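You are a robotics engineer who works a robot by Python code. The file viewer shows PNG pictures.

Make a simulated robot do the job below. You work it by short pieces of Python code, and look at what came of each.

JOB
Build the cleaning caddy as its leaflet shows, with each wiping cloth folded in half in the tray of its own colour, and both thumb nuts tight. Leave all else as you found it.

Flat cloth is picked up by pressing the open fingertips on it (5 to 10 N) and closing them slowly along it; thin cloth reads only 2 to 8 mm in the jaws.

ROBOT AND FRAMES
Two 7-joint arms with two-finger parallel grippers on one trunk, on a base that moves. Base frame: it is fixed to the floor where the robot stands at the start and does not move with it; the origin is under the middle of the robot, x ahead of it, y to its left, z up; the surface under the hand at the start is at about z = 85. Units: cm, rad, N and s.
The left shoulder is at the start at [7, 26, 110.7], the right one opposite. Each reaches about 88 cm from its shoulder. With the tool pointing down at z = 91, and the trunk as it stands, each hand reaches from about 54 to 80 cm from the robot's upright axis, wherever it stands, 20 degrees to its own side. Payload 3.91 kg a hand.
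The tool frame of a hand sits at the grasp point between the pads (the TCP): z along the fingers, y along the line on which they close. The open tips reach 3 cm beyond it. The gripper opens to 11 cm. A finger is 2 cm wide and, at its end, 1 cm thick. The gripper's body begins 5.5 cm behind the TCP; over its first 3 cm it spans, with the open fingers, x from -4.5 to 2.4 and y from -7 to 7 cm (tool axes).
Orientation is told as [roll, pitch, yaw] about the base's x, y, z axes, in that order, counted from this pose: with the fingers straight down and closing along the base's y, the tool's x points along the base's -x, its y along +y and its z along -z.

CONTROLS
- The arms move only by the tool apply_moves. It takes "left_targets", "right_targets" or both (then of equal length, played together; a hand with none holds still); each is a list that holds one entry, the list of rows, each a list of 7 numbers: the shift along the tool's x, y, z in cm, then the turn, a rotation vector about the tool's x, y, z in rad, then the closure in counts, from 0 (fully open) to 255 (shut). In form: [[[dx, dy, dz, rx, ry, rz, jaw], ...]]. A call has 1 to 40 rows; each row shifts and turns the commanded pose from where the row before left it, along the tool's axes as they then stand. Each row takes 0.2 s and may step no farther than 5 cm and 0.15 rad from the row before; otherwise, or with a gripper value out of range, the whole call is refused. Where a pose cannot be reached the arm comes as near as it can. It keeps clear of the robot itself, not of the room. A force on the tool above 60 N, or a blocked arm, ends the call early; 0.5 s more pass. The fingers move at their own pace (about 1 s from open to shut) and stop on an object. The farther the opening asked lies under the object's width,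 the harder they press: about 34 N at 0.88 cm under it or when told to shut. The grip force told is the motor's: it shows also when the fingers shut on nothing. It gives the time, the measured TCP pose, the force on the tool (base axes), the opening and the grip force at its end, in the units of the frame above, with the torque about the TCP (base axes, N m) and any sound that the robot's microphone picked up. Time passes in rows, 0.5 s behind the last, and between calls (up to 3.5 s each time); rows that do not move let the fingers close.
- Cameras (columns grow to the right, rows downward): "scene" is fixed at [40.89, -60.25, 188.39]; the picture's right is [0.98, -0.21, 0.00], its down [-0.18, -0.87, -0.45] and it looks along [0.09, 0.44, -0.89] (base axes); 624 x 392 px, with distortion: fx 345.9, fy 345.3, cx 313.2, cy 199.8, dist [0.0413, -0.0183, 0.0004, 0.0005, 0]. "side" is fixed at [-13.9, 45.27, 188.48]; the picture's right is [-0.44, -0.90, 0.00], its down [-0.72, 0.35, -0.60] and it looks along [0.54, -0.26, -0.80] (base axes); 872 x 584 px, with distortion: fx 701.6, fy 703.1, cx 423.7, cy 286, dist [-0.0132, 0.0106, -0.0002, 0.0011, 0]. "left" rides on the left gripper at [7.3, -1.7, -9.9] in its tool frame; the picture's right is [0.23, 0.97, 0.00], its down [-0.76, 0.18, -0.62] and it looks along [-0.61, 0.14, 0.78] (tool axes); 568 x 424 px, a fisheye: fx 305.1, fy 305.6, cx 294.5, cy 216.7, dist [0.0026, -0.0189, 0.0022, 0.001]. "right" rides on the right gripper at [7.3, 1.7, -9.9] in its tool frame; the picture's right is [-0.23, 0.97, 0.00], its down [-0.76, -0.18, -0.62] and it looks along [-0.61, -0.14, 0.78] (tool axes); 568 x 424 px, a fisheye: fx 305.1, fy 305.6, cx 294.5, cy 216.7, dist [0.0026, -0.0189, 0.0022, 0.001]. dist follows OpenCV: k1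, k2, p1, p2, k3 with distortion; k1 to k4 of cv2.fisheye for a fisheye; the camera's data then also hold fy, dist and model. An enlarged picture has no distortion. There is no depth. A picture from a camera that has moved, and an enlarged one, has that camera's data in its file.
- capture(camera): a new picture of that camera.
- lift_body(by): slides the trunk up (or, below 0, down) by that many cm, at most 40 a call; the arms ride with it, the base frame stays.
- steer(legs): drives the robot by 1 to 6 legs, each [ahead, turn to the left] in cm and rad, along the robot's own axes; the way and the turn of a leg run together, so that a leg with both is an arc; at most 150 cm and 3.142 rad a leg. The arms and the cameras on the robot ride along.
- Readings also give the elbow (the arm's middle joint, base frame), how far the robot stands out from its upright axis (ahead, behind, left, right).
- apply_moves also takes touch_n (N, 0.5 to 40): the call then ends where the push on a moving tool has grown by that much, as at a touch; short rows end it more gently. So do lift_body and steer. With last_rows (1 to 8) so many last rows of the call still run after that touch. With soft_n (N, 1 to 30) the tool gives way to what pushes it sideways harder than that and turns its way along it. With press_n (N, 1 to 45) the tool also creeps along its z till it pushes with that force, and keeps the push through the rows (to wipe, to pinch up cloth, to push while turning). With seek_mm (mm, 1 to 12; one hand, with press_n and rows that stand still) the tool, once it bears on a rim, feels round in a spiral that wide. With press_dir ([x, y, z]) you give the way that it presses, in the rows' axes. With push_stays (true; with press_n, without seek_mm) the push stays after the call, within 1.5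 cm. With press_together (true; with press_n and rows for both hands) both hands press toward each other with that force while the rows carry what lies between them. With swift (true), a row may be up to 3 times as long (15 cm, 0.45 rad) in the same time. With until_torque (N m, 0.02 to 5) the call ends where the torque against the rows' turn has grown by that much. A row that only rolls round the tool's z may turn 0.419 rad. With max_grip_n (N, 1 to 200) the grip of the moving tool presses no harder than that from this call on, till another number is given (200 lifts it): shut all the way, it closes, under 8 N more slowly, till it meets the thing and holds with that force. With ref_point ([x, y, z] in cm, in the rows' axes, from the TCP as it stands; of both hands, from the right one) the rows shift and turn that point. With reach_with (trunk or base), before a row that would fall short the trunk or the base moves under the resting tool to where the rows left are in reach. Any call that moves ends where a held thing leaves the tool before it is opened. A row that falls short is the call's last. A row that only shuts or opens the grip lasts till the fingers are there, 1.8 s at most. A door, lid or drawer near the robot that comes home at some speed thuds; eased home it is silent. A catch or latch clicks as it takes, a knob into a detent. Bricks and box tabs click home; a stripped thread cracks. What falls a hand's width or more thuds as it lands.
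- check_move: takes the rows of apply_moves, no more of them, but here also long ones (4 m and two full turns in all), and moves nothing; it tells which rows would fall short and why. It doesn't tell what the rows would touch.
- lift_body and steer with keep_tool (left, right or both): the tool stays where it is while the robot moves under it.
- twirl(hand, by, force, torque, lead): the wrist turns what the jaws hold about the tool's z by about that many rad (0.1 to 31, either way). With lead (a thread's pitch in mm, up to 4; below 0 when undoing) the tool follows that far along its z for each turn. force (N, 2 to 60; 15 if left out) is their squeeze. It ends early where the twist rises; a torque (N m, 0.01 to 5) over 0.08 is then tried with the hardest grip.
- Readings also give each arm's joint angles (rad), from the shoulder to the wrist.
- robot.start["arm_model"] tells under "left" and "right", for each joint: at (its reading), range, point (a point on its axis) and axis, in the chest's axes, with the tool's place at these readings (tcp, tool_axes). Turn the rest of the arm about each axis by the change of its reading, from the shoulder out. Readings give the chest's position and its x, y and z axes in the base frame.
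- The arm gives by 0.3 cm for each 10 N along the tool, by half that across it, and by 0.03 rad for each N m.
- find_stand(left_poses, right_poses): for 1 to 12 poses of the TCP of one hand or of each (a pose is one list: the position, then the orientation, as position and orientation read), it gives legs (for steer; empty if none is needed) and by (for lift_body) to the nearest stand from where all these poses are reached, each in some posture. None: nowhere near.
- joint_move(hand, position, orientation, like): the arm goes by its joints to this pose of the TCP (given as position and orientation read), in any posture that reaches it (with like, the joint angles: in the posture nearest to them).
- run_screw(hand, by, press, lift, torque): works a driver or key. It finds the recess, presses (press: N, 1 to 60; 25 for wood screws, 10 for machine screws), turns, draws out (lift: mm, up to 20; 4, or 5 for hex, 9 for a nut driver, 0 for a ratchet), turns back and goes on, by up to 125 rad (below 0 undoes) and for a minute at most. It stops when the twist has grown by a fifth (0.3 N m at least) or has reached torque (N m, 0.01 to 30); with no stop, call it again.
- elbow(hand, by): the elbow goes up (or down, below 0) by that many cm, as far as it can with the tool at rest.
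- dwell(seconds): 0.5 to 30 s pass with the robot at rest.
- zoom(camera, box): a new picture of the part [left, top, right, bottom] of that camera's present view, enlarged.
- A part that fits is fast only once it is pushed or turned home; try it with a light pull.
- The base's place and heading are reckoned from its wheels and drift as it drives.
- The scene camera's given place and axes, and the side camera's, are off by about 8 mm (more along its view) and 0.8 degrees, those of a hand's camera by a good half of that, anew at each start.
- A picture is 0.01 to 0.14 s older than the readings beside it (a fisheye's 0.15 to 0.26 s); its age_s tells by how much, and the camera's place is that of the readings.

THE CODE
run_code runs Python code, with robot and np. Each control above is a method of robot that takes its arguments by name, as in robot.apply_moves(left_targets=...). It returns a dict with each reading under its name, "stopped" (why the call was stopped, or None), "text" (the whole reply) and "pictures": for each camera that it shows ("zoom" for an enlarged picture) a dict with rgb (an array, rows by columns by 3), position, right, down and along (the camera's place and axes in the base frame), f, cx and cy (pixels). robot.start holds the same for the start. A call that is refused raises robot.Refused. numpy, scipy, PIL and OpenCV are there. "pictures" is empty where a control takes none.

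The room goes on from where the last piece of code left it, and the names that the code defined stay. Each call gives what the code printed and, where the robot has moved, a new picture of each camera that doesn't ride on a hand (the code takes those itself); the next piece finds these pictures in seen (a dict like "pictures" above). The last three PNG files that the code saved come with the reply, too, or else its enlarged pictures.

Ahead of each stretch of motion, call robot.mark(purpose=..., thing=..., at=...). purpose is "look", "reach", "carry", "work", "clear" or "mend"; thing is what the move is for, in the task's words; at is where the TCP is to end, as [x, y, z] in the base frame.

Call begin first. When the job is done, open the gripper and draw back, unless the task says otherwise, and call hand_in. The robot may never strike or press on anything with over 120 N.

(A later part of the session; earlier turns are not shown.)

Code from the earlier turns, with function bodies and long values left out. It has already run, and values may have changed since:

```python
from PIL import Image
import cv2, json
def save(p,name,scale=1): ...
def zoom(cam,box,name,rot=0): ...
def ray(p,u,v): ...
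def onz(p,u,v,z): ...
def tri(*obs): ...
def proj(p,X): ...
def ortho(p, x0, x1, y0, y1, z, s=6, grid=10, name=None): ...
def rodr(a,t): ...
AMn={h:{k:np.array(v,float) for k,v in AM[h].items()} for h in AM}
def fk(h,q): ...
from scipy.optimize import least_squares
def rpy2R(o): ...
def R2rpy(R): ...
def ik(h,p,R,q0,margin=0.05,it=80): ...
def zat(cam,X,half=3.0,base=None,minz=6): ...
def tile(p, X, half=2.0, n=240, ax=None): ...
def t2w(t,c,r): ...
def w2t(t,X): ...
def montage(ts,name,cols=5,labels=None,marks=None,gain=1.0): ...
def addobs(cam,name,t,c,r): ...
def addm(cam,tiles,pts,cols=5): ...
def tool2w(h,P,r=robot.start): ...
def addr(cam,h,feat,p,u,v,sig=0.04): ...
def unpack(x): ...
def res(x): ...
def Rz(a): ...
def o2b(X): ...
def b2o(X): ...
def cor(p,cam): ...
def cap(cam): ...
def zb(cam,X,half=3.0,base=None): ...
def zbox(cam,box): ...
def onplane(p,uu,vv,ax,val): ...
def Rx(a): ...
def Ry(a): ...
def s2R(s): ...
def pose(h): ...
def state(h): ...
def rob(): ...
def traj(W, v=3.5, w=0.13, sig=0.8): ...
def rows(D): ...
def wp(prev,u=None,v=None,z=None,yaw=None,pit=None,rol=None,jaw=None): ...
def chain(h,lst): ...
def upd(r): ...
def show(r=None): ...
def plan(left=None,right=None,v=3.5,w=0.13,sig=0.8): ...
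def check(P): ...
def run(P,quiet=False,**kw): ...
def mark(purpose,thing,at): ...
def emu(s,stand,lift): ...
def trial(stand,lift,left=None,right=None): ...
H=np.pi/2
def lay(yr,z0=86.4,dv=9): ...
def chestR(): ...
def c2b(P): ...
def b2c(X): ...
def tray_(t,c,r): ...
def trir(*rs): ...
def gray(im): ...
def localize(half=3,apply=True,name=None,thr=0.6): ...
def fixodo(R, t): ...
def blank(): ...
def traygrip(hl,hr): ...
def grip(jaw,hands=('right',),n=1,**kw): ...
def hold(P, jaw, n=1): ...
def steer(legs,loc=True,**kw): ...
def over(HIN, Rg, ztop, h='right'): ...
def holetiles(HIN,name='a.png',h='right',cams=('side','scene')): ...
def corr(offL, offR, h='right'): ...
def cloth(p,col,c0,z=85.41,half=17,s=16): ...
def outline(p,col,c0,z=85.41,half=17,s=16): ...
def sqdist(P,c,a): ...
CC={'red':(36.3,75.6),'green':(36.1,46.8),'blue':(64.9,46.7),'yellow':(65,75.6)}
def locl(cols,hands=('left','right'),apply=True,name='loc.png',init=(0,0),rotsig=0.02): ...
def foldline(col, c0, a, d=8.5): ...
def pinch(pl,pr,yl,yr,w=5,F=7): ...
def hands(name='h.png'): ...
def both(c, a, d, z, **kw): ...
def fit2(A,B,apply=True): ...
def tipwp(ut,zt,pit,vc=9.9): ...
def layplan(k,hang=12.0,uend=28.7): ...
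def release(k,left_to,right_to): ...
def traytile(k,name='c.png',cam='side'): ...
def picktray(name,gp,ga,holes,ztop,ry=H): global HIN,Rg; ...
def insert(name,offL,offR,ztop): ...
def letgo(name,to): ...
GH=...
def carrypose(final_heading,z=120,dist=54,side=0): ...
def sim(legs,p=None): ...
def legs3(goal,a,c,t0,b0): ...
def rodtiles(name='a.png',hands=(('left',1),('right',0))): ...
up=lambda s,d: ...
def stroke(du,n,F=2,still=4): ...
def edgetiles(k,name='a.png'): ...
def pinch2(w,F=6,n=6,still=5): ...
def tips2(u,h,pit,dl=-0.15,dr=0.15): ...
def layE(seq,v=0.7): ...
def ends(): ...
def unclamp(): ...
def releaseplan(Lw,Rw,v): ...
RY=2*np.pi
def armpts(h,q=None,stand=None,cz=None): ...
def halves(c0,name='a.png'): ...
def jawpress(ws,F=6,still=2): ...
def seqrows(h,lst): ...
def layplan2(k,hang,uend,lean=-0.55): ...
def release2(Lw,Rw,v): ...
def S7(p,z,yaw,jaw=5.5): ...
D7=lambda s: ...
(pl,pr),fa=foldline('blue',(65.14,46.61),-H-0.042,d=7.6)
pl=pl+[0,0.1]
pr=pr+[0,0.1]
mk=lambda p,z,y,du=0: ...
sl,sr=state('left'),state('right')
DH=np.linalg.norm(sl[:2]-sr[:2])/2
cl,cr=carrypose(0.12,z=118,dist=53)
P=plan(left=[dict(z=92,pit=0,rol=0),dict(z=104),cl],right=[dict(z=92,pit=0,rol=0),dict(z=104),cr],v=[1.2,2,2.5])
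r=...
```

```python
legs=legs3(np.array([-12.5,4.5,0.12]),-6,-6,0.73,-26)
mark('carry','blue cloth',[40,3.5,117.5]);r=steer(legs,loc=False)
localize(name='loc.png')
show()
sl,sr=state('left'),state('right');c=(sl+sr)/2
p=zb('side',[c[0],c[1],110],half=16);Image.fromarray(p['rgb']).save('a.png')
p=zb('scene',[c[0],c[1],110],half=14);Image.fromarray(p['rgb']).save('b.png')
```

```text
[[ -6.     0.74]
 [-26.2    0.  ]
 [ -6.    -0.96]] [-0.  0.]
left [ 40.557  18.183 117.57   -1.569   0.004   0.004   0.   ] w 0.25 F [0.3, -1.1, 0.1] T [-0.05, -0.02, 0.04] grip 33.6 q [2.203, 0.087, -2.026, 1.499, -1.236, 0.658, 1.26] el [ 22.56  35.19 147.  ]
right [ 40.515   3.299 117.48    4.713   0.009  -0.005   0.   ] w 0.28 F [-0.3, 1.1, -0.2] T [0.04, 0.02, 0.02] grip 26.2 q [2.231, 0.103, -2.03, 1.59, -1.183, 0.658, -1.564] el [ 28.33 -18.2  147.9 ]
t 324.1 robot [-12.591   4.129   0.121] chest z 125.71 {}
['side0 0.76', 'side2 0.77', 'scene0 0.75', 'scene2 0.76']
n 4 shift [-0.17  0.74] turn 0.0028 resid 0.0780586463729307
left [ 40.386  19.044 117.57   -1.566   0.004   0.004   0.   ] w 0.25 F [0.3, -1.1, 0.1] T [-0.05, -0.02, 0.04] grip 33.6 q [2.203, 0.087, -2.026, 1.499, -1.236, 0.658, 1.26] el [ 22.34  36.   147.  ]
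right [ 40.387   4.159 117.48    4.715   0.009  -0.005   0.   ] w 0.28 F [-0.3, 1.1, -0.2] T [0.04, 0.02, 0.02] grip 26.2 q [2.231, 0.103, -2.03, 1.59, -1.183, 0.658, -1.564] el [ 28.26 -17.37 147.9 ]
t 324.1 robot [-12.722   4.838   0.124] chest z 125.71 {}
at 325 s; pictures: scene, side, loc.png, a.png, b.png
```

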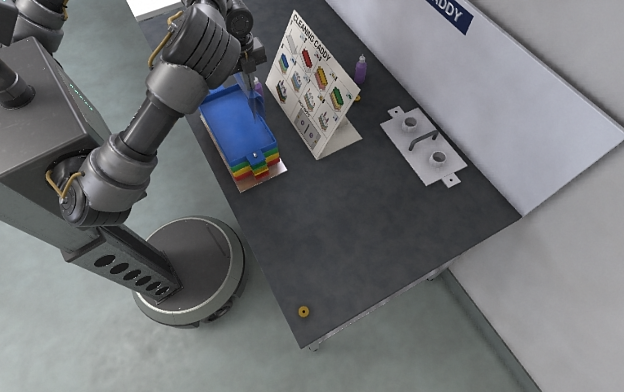

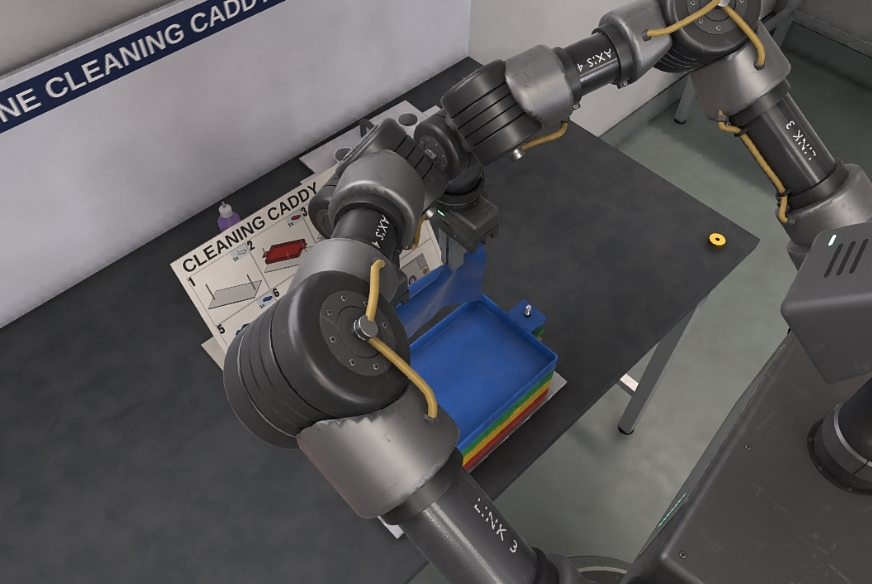

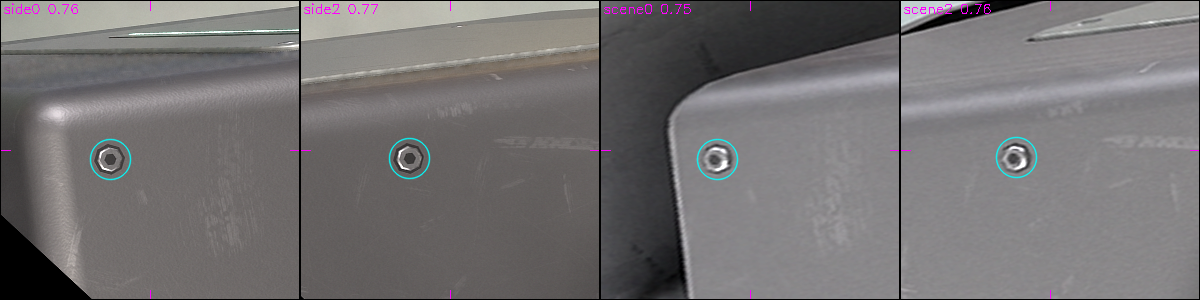

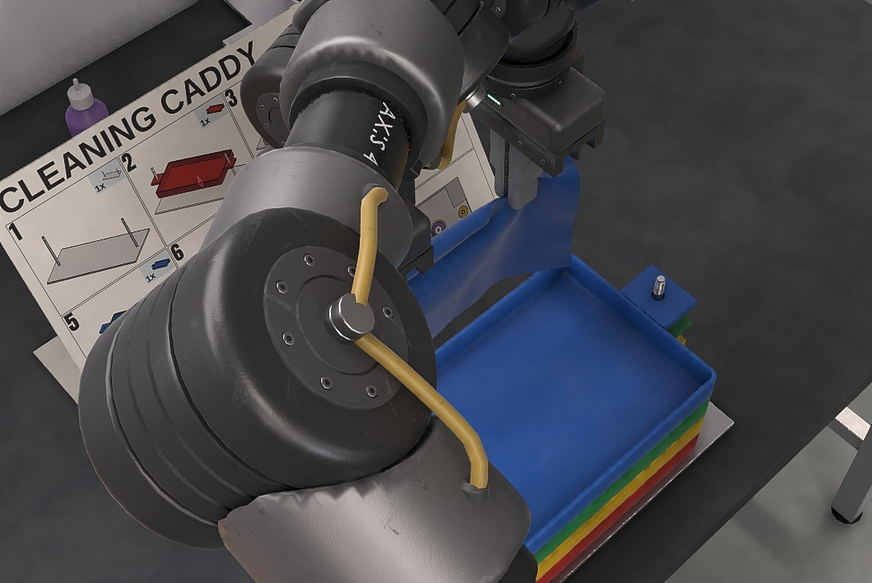

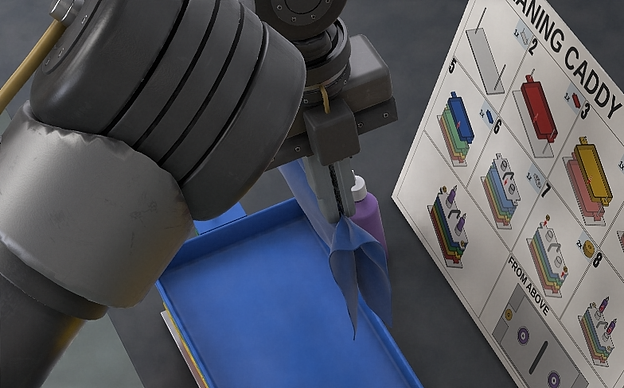

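```python
P=layplan2(3,9.8,30.3)
r=check(P)
if 'every row' in r['text']:
    mark('work','blue cloth',P['right'][-1]);r=run(P)
    hands();edgetiles(3);traytile(3,'c.png','scene')
```

```text
23 rows: every row is in reach
left [28.765 17.32  99.14  -1.568 -0.546  0.002  0.   ] w 0.25 F [0.2, -0.8, 0.0] T [-0.04, 0.0, -0.04] grip 33.5 q [1.944, -0.096, -2.15, 2.36, -1.23, -0.56, 2.302] el [ 27.16  29.87 137.8 ]
right [28.807  2.432 99.13   4.718 -0.546  0.001  0.   ] w 0.28 F [0.3, 2.2, -0.1] T [-0.14, 0.11, -0.05] grip 26.0 q [1.993, -0.243, -2.175, 2.368, -1.272, -0.435, -0.461] el [ 29.6   -4.44 138.9 ]
t 329.7 robot [-12.722   4.838   0.124] chest z 125.71 {"left joints allow a turn about the tool's z of": [5.236, -0.698], "right joints allow a turn about the tool's z of": [3.316, -2.443]}
at 330 s; pictures: scene, side, h.png, a.png, c.png
```

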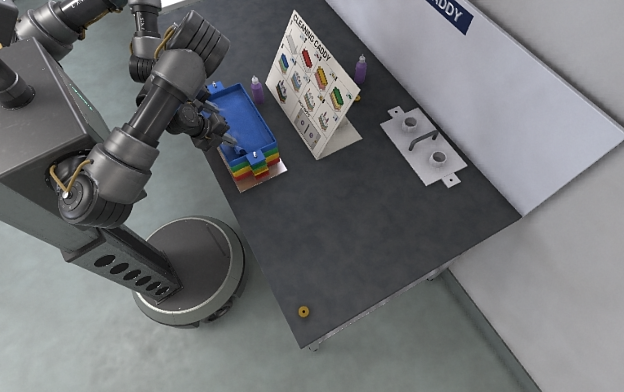

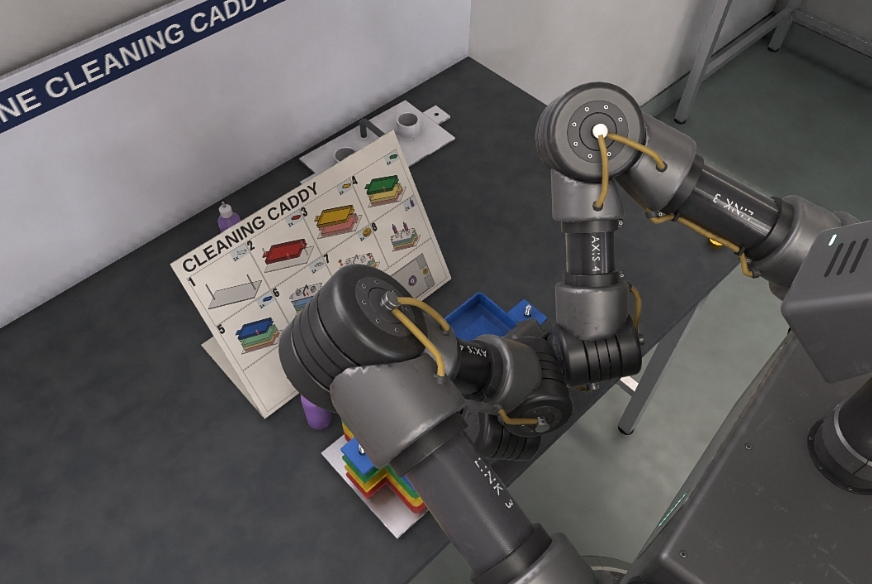

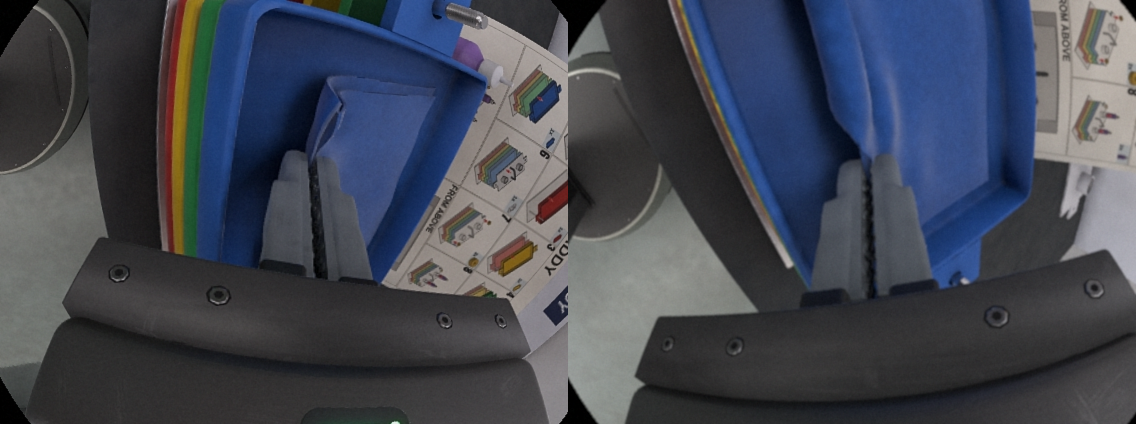

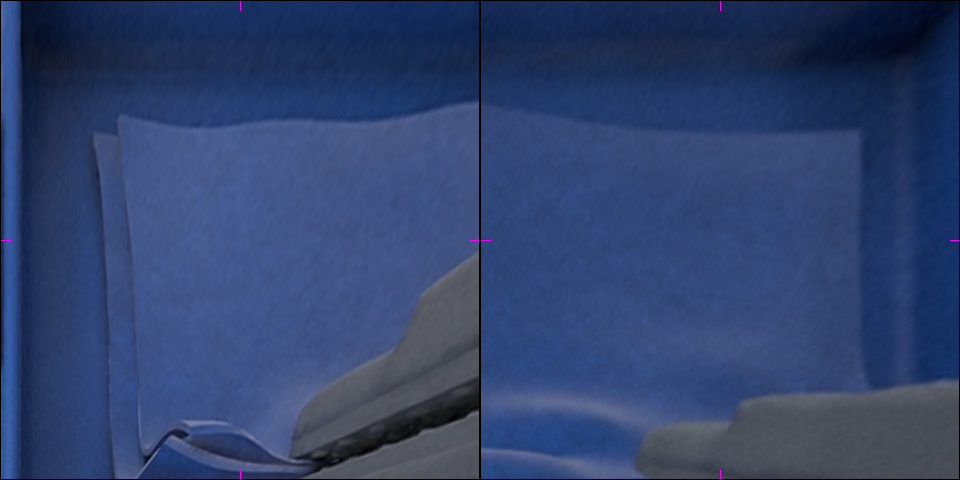

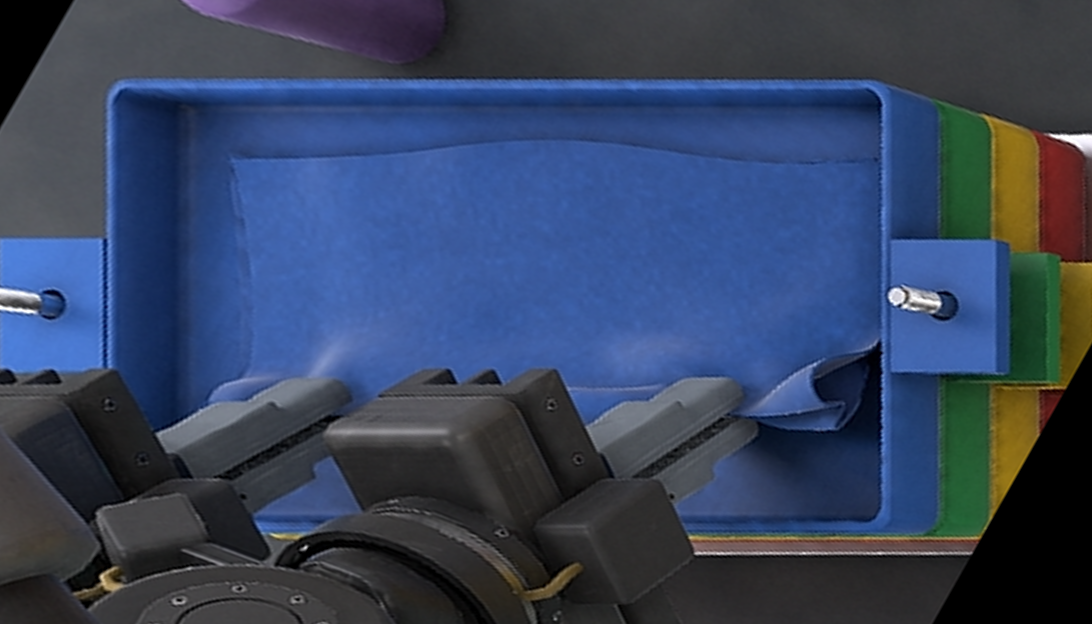

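```python
standB=np.array([17,-1.2,-0.2])
NUT2=np.array([80.75,6.55,86.84]);NUT1=np.array([25.36,-53.47,86.84])
def S8(u,v,z,yaw,pit=0,jaw=5): return np.array([u,v,z,yaw,pit,0,jaw],float)
Lp=S8(79,6.55,119,-H,0,5);Rp=S8(76,-28,114,2*np.pi-0.035,-0.4,5)
r=trial(standB,15,left=[Lp,S8(80.75,6.55,105,-H),S8(80.75,6.55,88.4,-H),S8(80.75,6.55,119,-H)],right=[Rp,S8(87,-23.1,98,2*np.pi-0.035,-0.4),S8(89.8,-23.1,90.8,2*np.pi-0.035,-0.4),S8(86,-33,106,2*np.pi-0.035,-0.4)])
eL=emu(Lp,standB,15);eR=emu(Rp,standB,15);print(eL,eR)
# forearm over the leaflet's top edge
def chestpose(s,stand,cz):
    M=Rz(-stand[2]);return M@(s[:3]-[stand[0],stand[1],cz]),M@s2R(s)
q0=np.array([1.566,-0.229,-2.21,0.883,-1.044,0.382,0.836])
for cz in(125.7,130.7):
    p_,R_=chestpose(S8(80.75,6.55,88.4,-H),standB,cz);q,ok=ik('left',p_,R_,q0);A=armpts('left',q,standB,cz);print(ok,q.round(2));print(A.round(1))
    f=(68.55-A[4][0])/(A[3][0]-A[4][0]);print('forearm at leaflet top',A[4]+f*(A[3]-A[4]))
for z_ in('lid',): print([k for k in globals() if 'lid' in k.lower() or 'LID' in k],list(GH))
```

```text
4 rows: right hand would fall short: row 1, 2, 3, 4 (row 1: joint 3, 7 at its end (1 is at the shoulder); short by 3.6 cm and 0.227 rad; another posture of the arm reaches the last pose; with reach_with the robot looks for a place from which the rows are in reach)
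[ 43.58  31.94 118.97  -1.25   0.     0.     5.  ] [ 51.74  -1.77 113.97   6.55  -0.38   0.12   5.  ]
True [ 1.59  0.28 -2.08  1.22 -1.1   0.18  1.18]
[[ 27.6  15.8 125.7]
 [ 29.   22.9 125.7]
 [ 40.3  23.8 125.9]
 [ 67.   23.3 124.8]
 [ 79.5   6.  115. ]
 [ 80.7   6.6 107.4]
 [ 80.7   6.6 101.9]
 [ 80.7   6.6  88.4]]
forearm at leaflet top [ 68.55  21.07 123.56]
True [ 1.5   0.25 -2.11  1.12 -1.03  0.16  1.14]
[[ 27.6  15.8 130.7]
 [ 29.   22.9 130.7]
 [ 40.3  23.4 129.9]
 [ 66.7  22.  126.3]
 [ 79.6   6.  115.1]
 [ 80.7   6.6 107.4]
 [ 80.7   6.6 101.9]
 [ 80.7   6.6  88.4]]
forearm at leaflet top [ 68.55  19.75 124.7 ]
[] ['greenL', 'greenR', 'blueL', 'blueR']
at 330 s; pictures: scene, side
```

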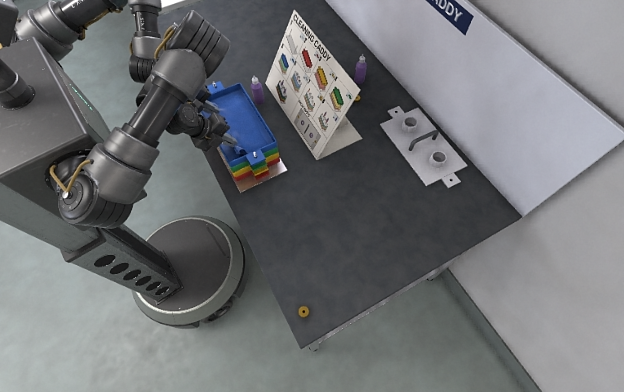

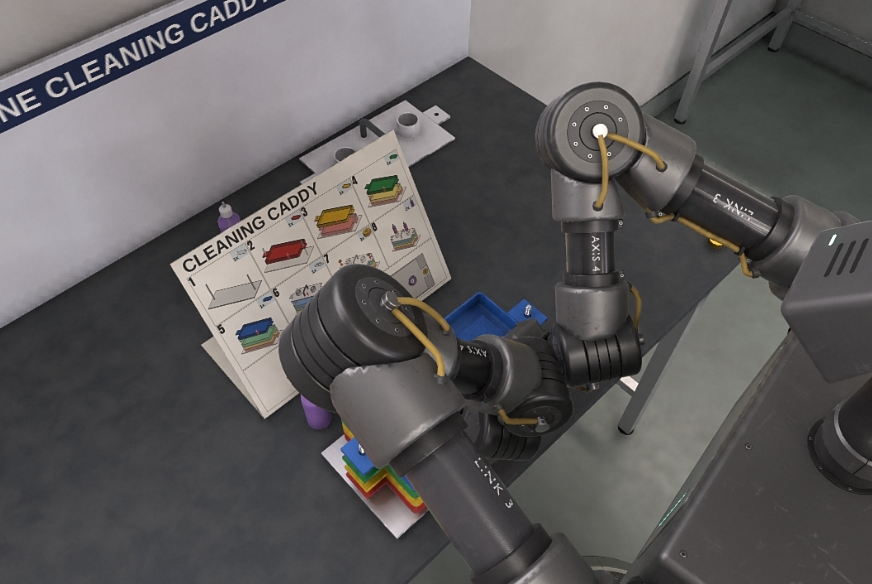

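```python
print(AMn['right']['range'],AMn['left']['range'])
yl=np.pi-0.035
for pit in(-0.4,-0.45):
    Rp=S8(76,-28,114,yl,pit,5)
    r=trial(standB,15,left=[Lp,S8(80.75,6.55,105,-H),S8(80.75,6.55,88.4,-H),S8(80.75,6.55,119,-H)],right=[Rp,S8(87,-23.1,98,yl,pit),S8(89.8,-23.1,90.8,yl,pit),S8(86,-33,106,yl,pit)])
    r=trial(standB,15,right=[Rp,S8(87,-23.1,98,yl,pit),S8(92.8,-23.1,90.8,yl,pit)])
    r=check({'right':np.array([state('right'),S8(34,9.9,112,np.pi,pit),S8(34,9.9,103.5,np.pi,pit)])})
# the lid, seen by both fixed cameras
Xh=np.array([89.8,-23.1,90.5])
a=zb('scene',Xh,half=12);b=zb('side',Xh,half=12)
Image.fromarray(a['rgb']).save('a.png');Image.fromarray(b['rgb']).save('b.png')
```

```text
[[-1.15  2.97]
 [-0.4   2.57]
 [-2.57  2.57]
 [ 0.03  2.51]
 [-1.47  1.47]
 [-2.01  2.01]
 [-3.    3.  ]] [[-1.15  2.97]
 [-0.4   2.57]
 [-2.57  2.57]
 [ 0.03  2.51]
 [-1.47  1.47]
 [-2.01  2.01]
 [-3.    3.  ]]
4 rows: every row is in reach
3 rows: right hand would fall short: row 1, 2, 3 (row 1: the arm would meet the other arm; short by 27.3 cm and 1.309 rad; another posture of the arm reaches the last pose; with reach_with the robot looks for a place from which the rows are in reach)
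2 rows: right hand would fall short: row 1, 2 (row 1: the arm would meet the other arm; short by 15.4 cm and 1.536 rad; the last pose is in reach with the trunk moved by -5.0 cm; with reach_with the robot looks for a place from which the rows are in reach)
4 rows: every row is in reach
3 rows: right hand would fall short: row 1, 2, 3 (row 1: the arm would meet the other arm; short by 27.3 cm and 1.309 rad; another posture of the arm reaches the last pose; with reach_with the robot looks for a place from which the rows are in reach)
2 rows: right hand would fall short: row 1, 2 (row 1: the arm would meet the other arm; short by 15.3 cm and 1.518 rad; the last pose is in reach with the trunk moved by -5.0 cm; with reach_with the robot looks for a place from which the rows are in reach)
at 330 s; pictures: scene, side, a.png, b.png
```

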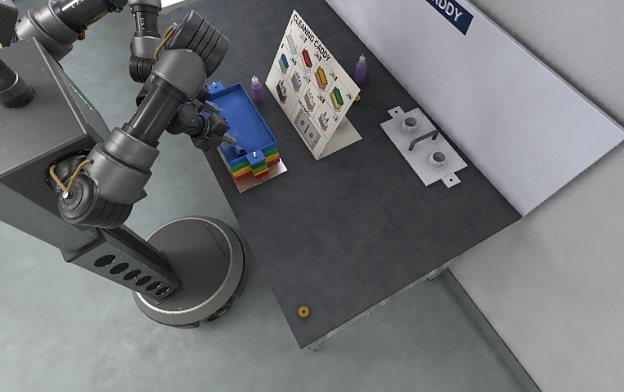

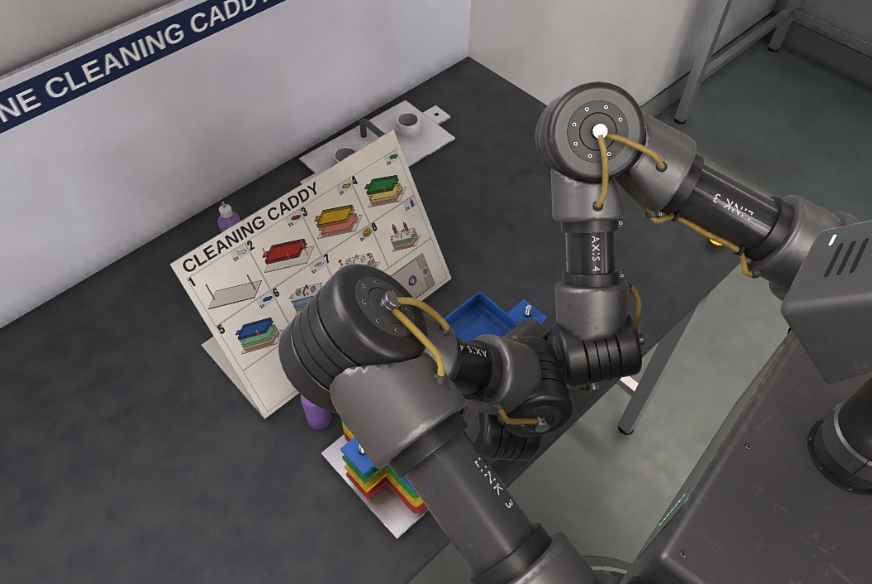

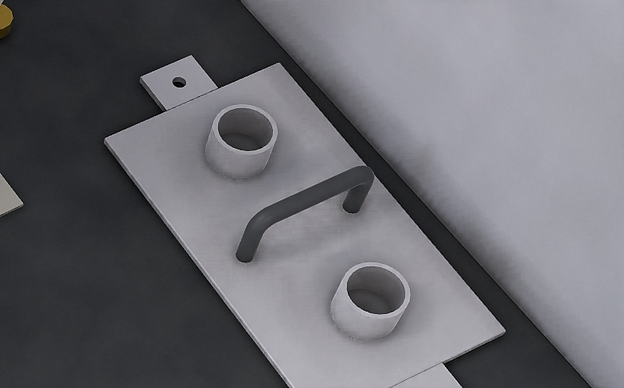

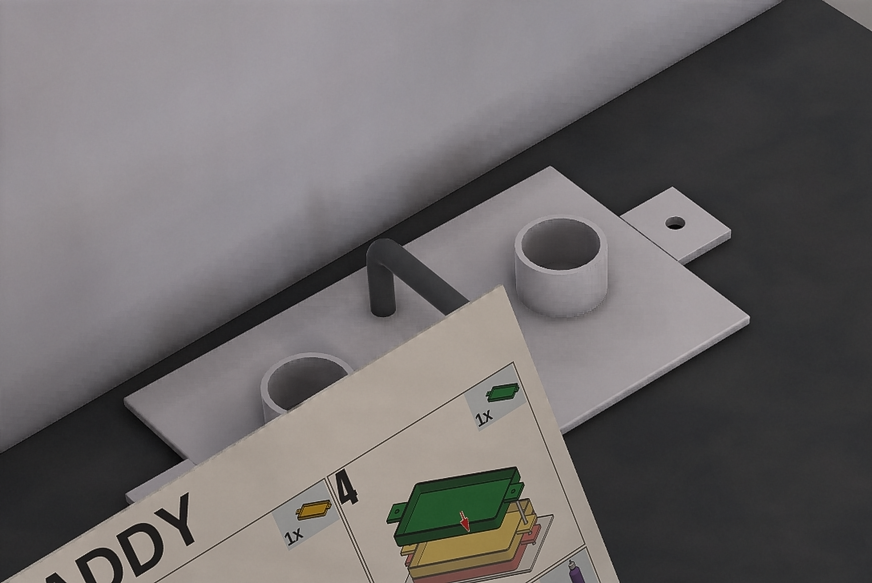

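```python
LH=[np.array([90.4,-6.35,86.01]),np.array([89.21,-39.84,86.01])]
lc=(LH[0]+LH[1])/2;la=-0.035;eu=np.array([np.cos(la),np.sin(la),0]);ev=np.array([-np.sin(la),np.cos(la),0]);ez=np.array([0,0,1.])
def planeimg(p,O,ex,ey,w,h,s=40):
    xs=(np.arange(int(w*s))+0.5)/s-w/2;ys=h/2-(np.arange(int(h*s))+0.5)/s
    X=O+xs[None,:,None]*ex+ys[:,None,None]*ey;uv=proj(p,X.reshape(-1,3)).reshape(len(ys),len(xs),2).astype(np.float32)
    im=cv2.remap(np.ascontiguousarray(p['rgb']),uv[...,0],uv[...,1],cv2.INTER_CUBIC)
    for k in range(-int(h/2),int(h/2)+1): 
        y=int(h*s/2-k*s);im[max(0,min(y,im.shape[0]-1)),::6]=(255,0,255) if k==0 else (0,255,255)
    for k in range(-int(w/2),int(w/2)+1):
        x=int(w*s/2+k*s);im[::6,max(0,min(x,im.shape[1]-1))]=(255,0,255) if k==0 else (0,255,255)
    return im
O=np.r_[lc[:2],89]
a=zb('scene',O,half=8);b=zb('side',O,half=8)
Image.fromarray(np.hstack([planeimg(a,O,eu,ez,14,9),planeimg(b,O,eu,ez,14,9)])).save('a.png')
ts=[]
for sgn in(1,-1):
    X=lc+sgn*8.4*ev+[0,0,4]
    for cam in('side','scene'):
        t=tile(zb(cam,X,4),X,half=3,n=300);t['marks']=[(150,150,107),(150,150,122)];ts.append(t)
montage(ts,'b.png',cols=4)
ts=[]
for X in LH:
    for cam in('side','scene'):
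        t=tile(zb(cam,X,2),X,half=1.5,n=300);t['marks']=[(150,150,55)];ts.append(t)
montage(ts,'c.png',cols=4)
```

```text
at 330 s; pictures: a.png, b.png, c.png
```

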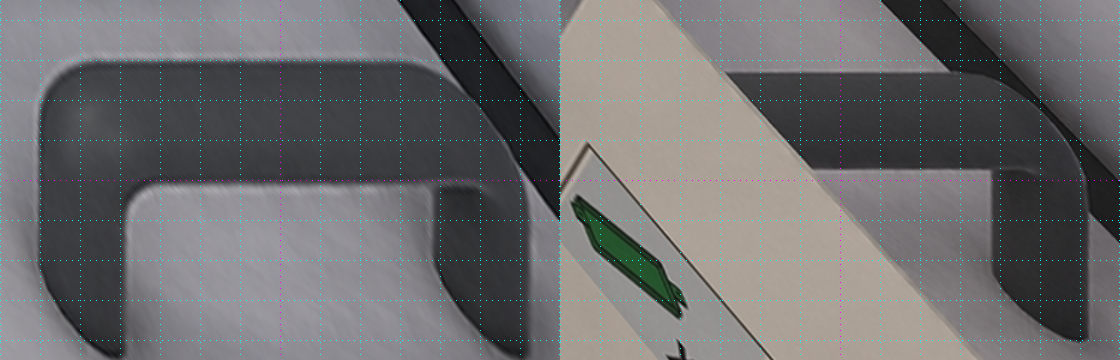

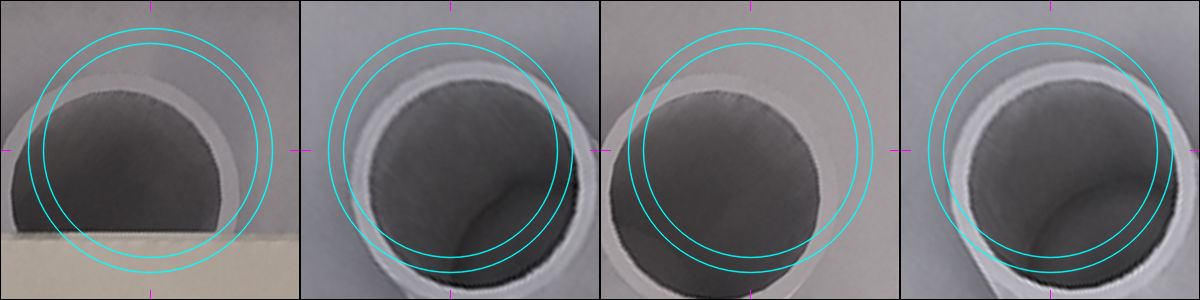

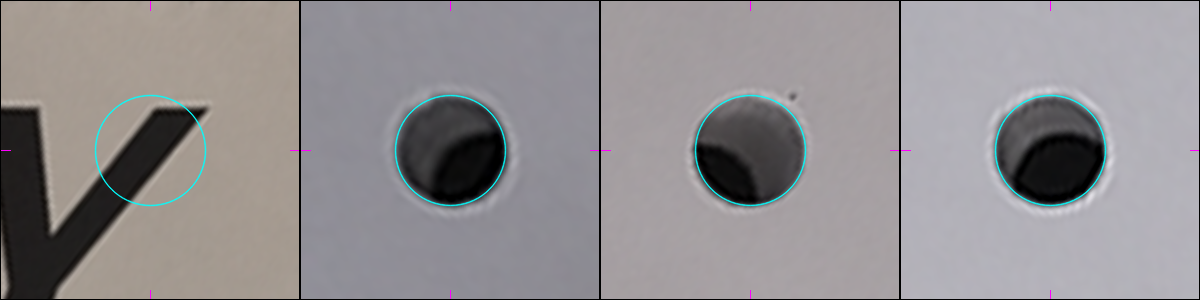

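```python
Lp=S8(78,7.5,119,-H,0,5);Rp=S8(76,-28,114,yl,-0.4,5)
eL=emu(Lp,standB,15);eR=emu(Rp,standB,15);print(eL,eR)
P=release2([D7(eL)],[D7(eR)],[3.5])
r=check(P)
if 'every row' in r['text']:
    mark('clear','blue cloth',eR);r=run(P)
    traytile(3,'a.png','scene');traytile(3,'b.png','side');hands()
```

```text
[ 42.33  32.52 118.97  -1.25   0.     0.     5.  ] [ 51.74  -1.77 113.97   3.41  -0.38   0.12   5.  ]
20 rows: every row is in reach
left [ 42.241  32.471 119.     -1.254  -0.001  -0.004   5.   ] w 4.96 F [-0.2, -0.2, 0.1] T [0.03, -0.03, 0.01] grip 0.0 q [2.297, 0.269, -2.288, 1.494, -1.141, 0.728, 1.323] el [ 19.16  42.95 148.9 ]
right [ 51.565  -1.976 114.05    3.403  -0.386   0.128   5.   ] w 4.98 F [0.3, 0.8, 0.1] T [-0.11, 0.04, -0.03] grip 0.1 q [2.079, 0.346, -1.993, 1.639, -1.103, 0.101, -0.424] el [ 31.16 -26.13 142.5 ]
t 335.4 robot [-12.722   4.838   0.124] chest z 125.79 {"left joints allow a turn about the tool's z of": [4.363, -1.745], "right joints allow a turn about the tool's z of": [3.491, -2.793]}
at 335 s; pictures: scene, side, a.png, b.png, h.png
```

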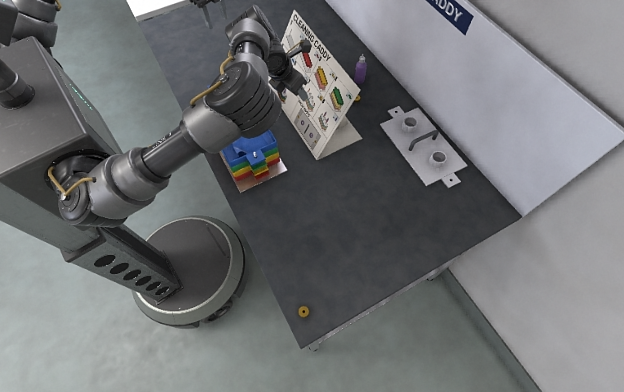

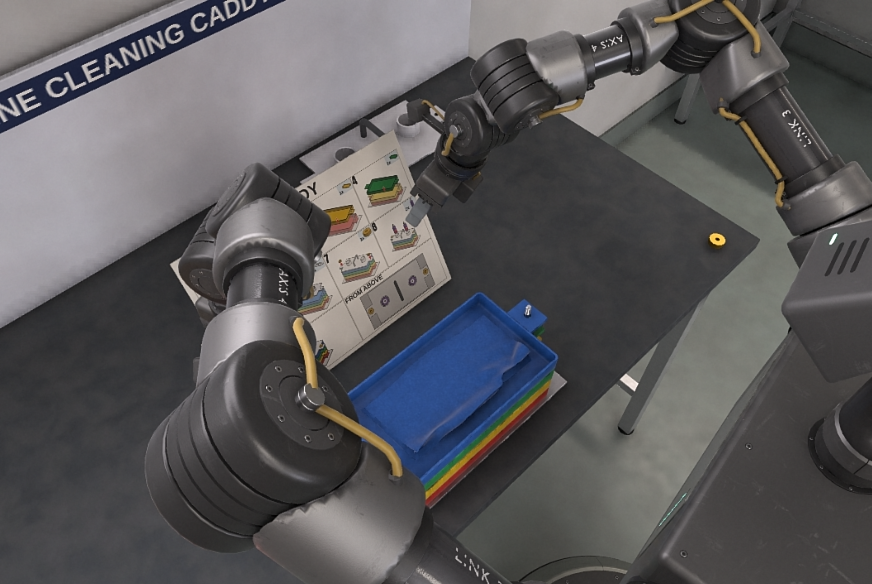

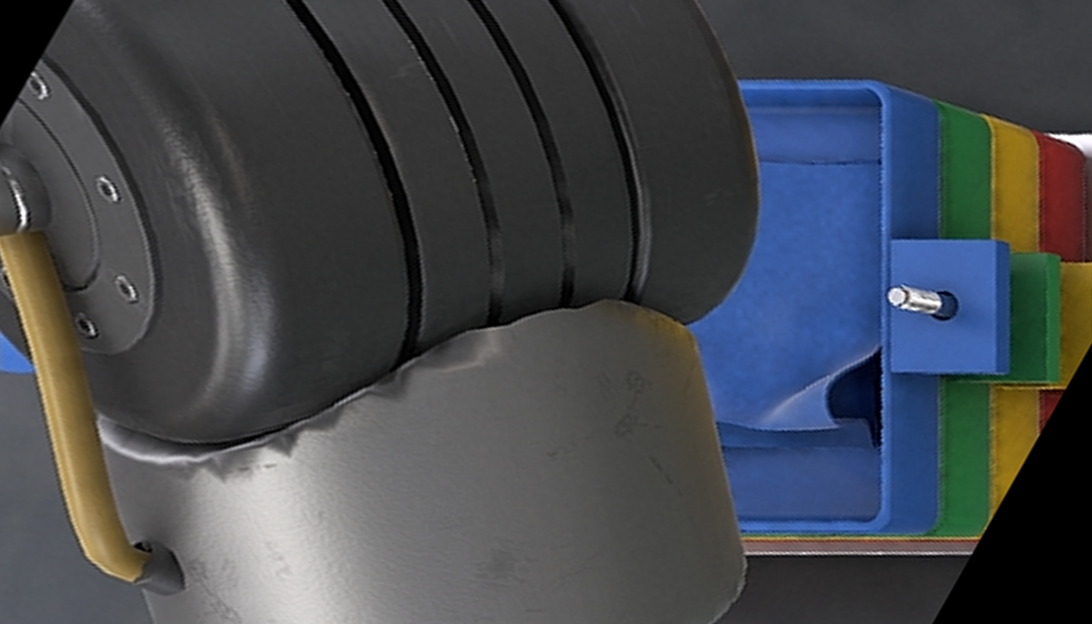

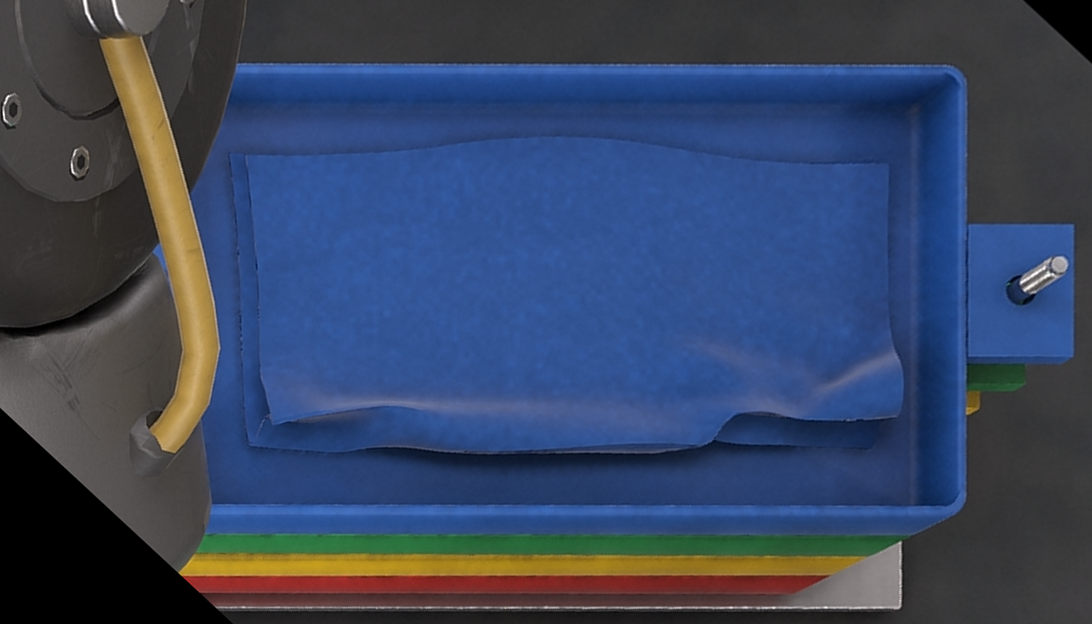

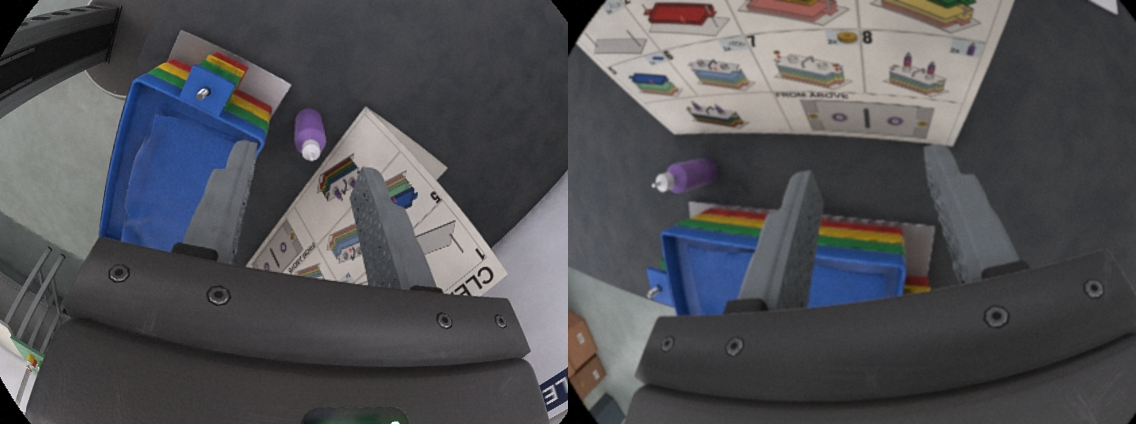

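```python
r0=rob()
mk2=lambda x:[[7,x[0]],[x[1],0]]
s_=least_squares(lambda x:(sim(mk2(x))-standB)[:2],[-0.33,24]);legs=mk2(s_.x);print(legs,sim(legs))
mark('reach','lid',[76,-28,114]);r=steer(legs,loc=False)
localize(apply=False,name='loc.png');hands()
```

```text
[[7, np.float64(-0.3664891187553613)], [np.float64(23.458330327620057), 0]] [17.   -1.2  -0.24]
left [ 78.475   3.324 119.09   -1.643  -0.002  -0.004   5.   ] w 4.96 F [0.3, 0.1, 0.0] T [-0.01, 0.03, 0.0] grip 0.0 q [2.297, 0.271, -2.286, 1.494, -1.143, 0.728, 1.323] el [ 61.14  21.78 148.9 ]
right [ 74.108 -32.1   114.11    3.04   -0.403  -0.026   5.   ] w 4.98 F [0.7, 0.3, 0.0] T [-0.04, 0.11, -0.01] grip 0.1 q [2.079, 0.344, -1.991, 1.635, -1.107, 0.103, -0.422] el [ 46.16 -46.68 142.5 ]
t 339.0 robot [17.588 -1.322 -0.265] chest z 125.79 {}
['side0 0.84', 'side2 0.82', 'side3 0.89', 'side1 0.85', 'scene0 0.87', 'scene2 0.91', 'scene3 0.86', 'scene1 0.31']
n 7 shift [-0.33  0.22] turn 0.0065 resid 0.04908929145311269
at 339 s; pictures: scene, side, loc.png, h.png
```

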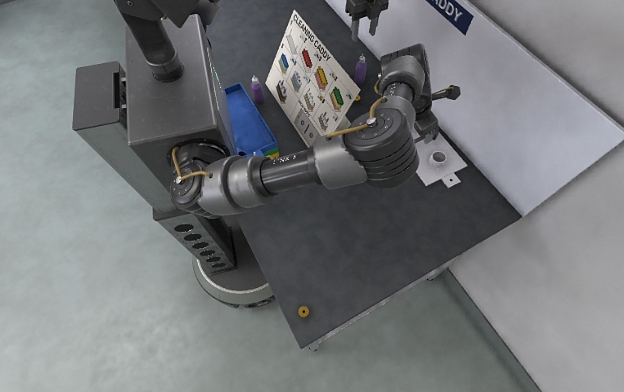

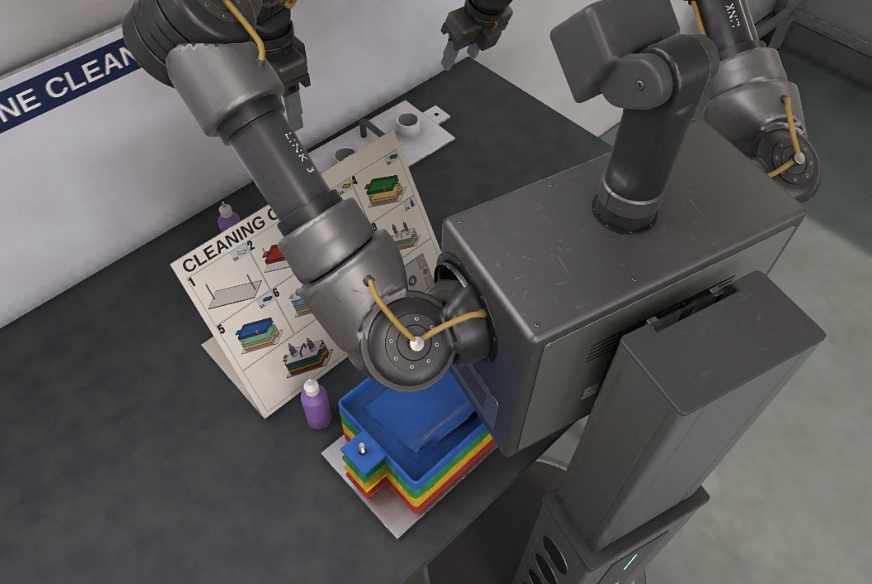

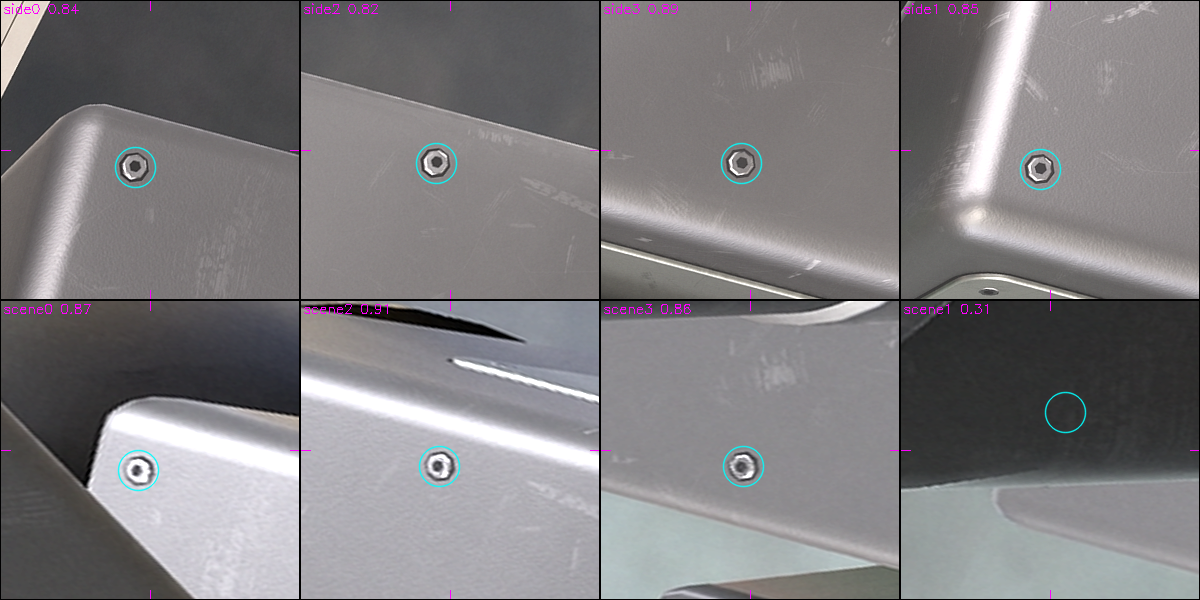

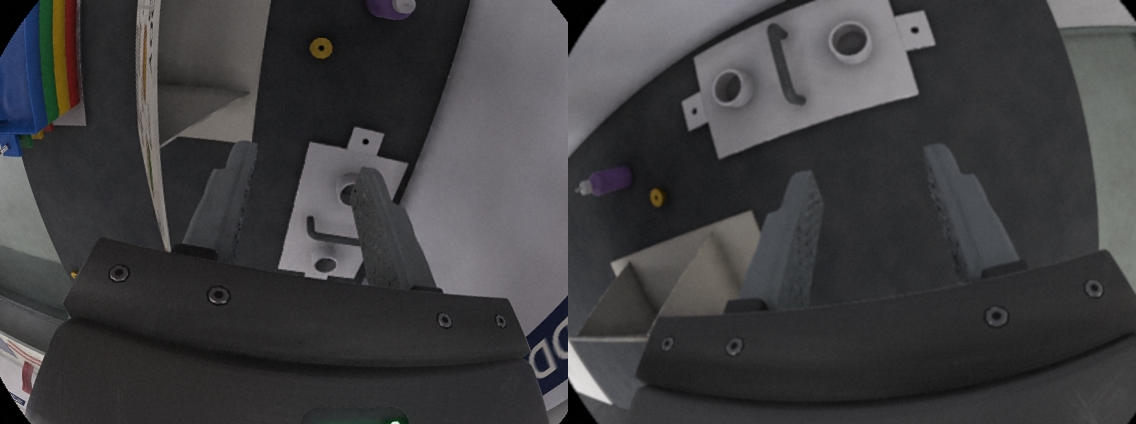

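```python
localize(apply=True);show()
ts=[]
for h,X in(('right',LH[0]),('right',LH[1]),('left',LH[0]),('left',NUT2),('right',NUT2),('scene',NUT2)):
    t=tile(zb(h,X,3),X,half=2.5,n=300);t['marks']=[(150,150,33)];ts.append(t)
montage(ts,'a.png',cols=3,gain=1.5)
HC=np.r_[lc[:2],90.5];ax=np.array([np.sin(0.4),0,-np.cos(0.4)])
pre=HC-8*ax
P=plan(left=[dict(u=80.75,v=6.55,z=113,yaw=-H,pit=0,rol=0),dict(z=94)],right=[dict(u=pre[0]-3,v=pre[1]-1,z=pre[2]+6,yaw=yl,pit=-0.4,rol=0),dict(u=pre[0],v=pre[1],z=pre[2])],v=[3,3])
r=check(P)
r=check({'right':np.array([state('right'),S8(*pre,yl,-0.4),S8(*HC,yl,-0.4)])})
```

```text
['side0 0.83', 'side2 0.82', 'side3 0.89', 'side1 0.85', 'scene0 0.87', 'scene2 0.90', 'scene3 0.87', 'scene1 0.27']
n 7 shift [-0.33  0.22] turn 0.0065 resid 0.04908929145311269
left [ 78.168   3.893 119.09   -1.636  -0.002  -0.004   5.   ] w 4.96 F [0.3, 0.1, 0.0] T [-0.01, 0.03, 0.0] grip 0.0 q [2.297, 0.271, -2.286, 1.494, -1.143, 0.728, 1.323] el [ 60.71  22.23 148.9 ]
right [ 74.033 -31.558 114.11    3.046  -0.403  -0.024   5.   ] w 4.98 F [0.7, 0.3, 0.0] T [-0.04, 0.11, -0.01] grip 0.1 q [2.079, 0.344, -1.991, 1.635, -1.107, 0.103, -0.422] el [ 46.18 -46.32 142.5 ]
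t 339.0 robot [17.313 -1.15  -0.258] chest z 125.79 {}
15 rows: every row is in reach
2 rows: every row is in reach
at 339 s; pictures: scene, side, a.png
```

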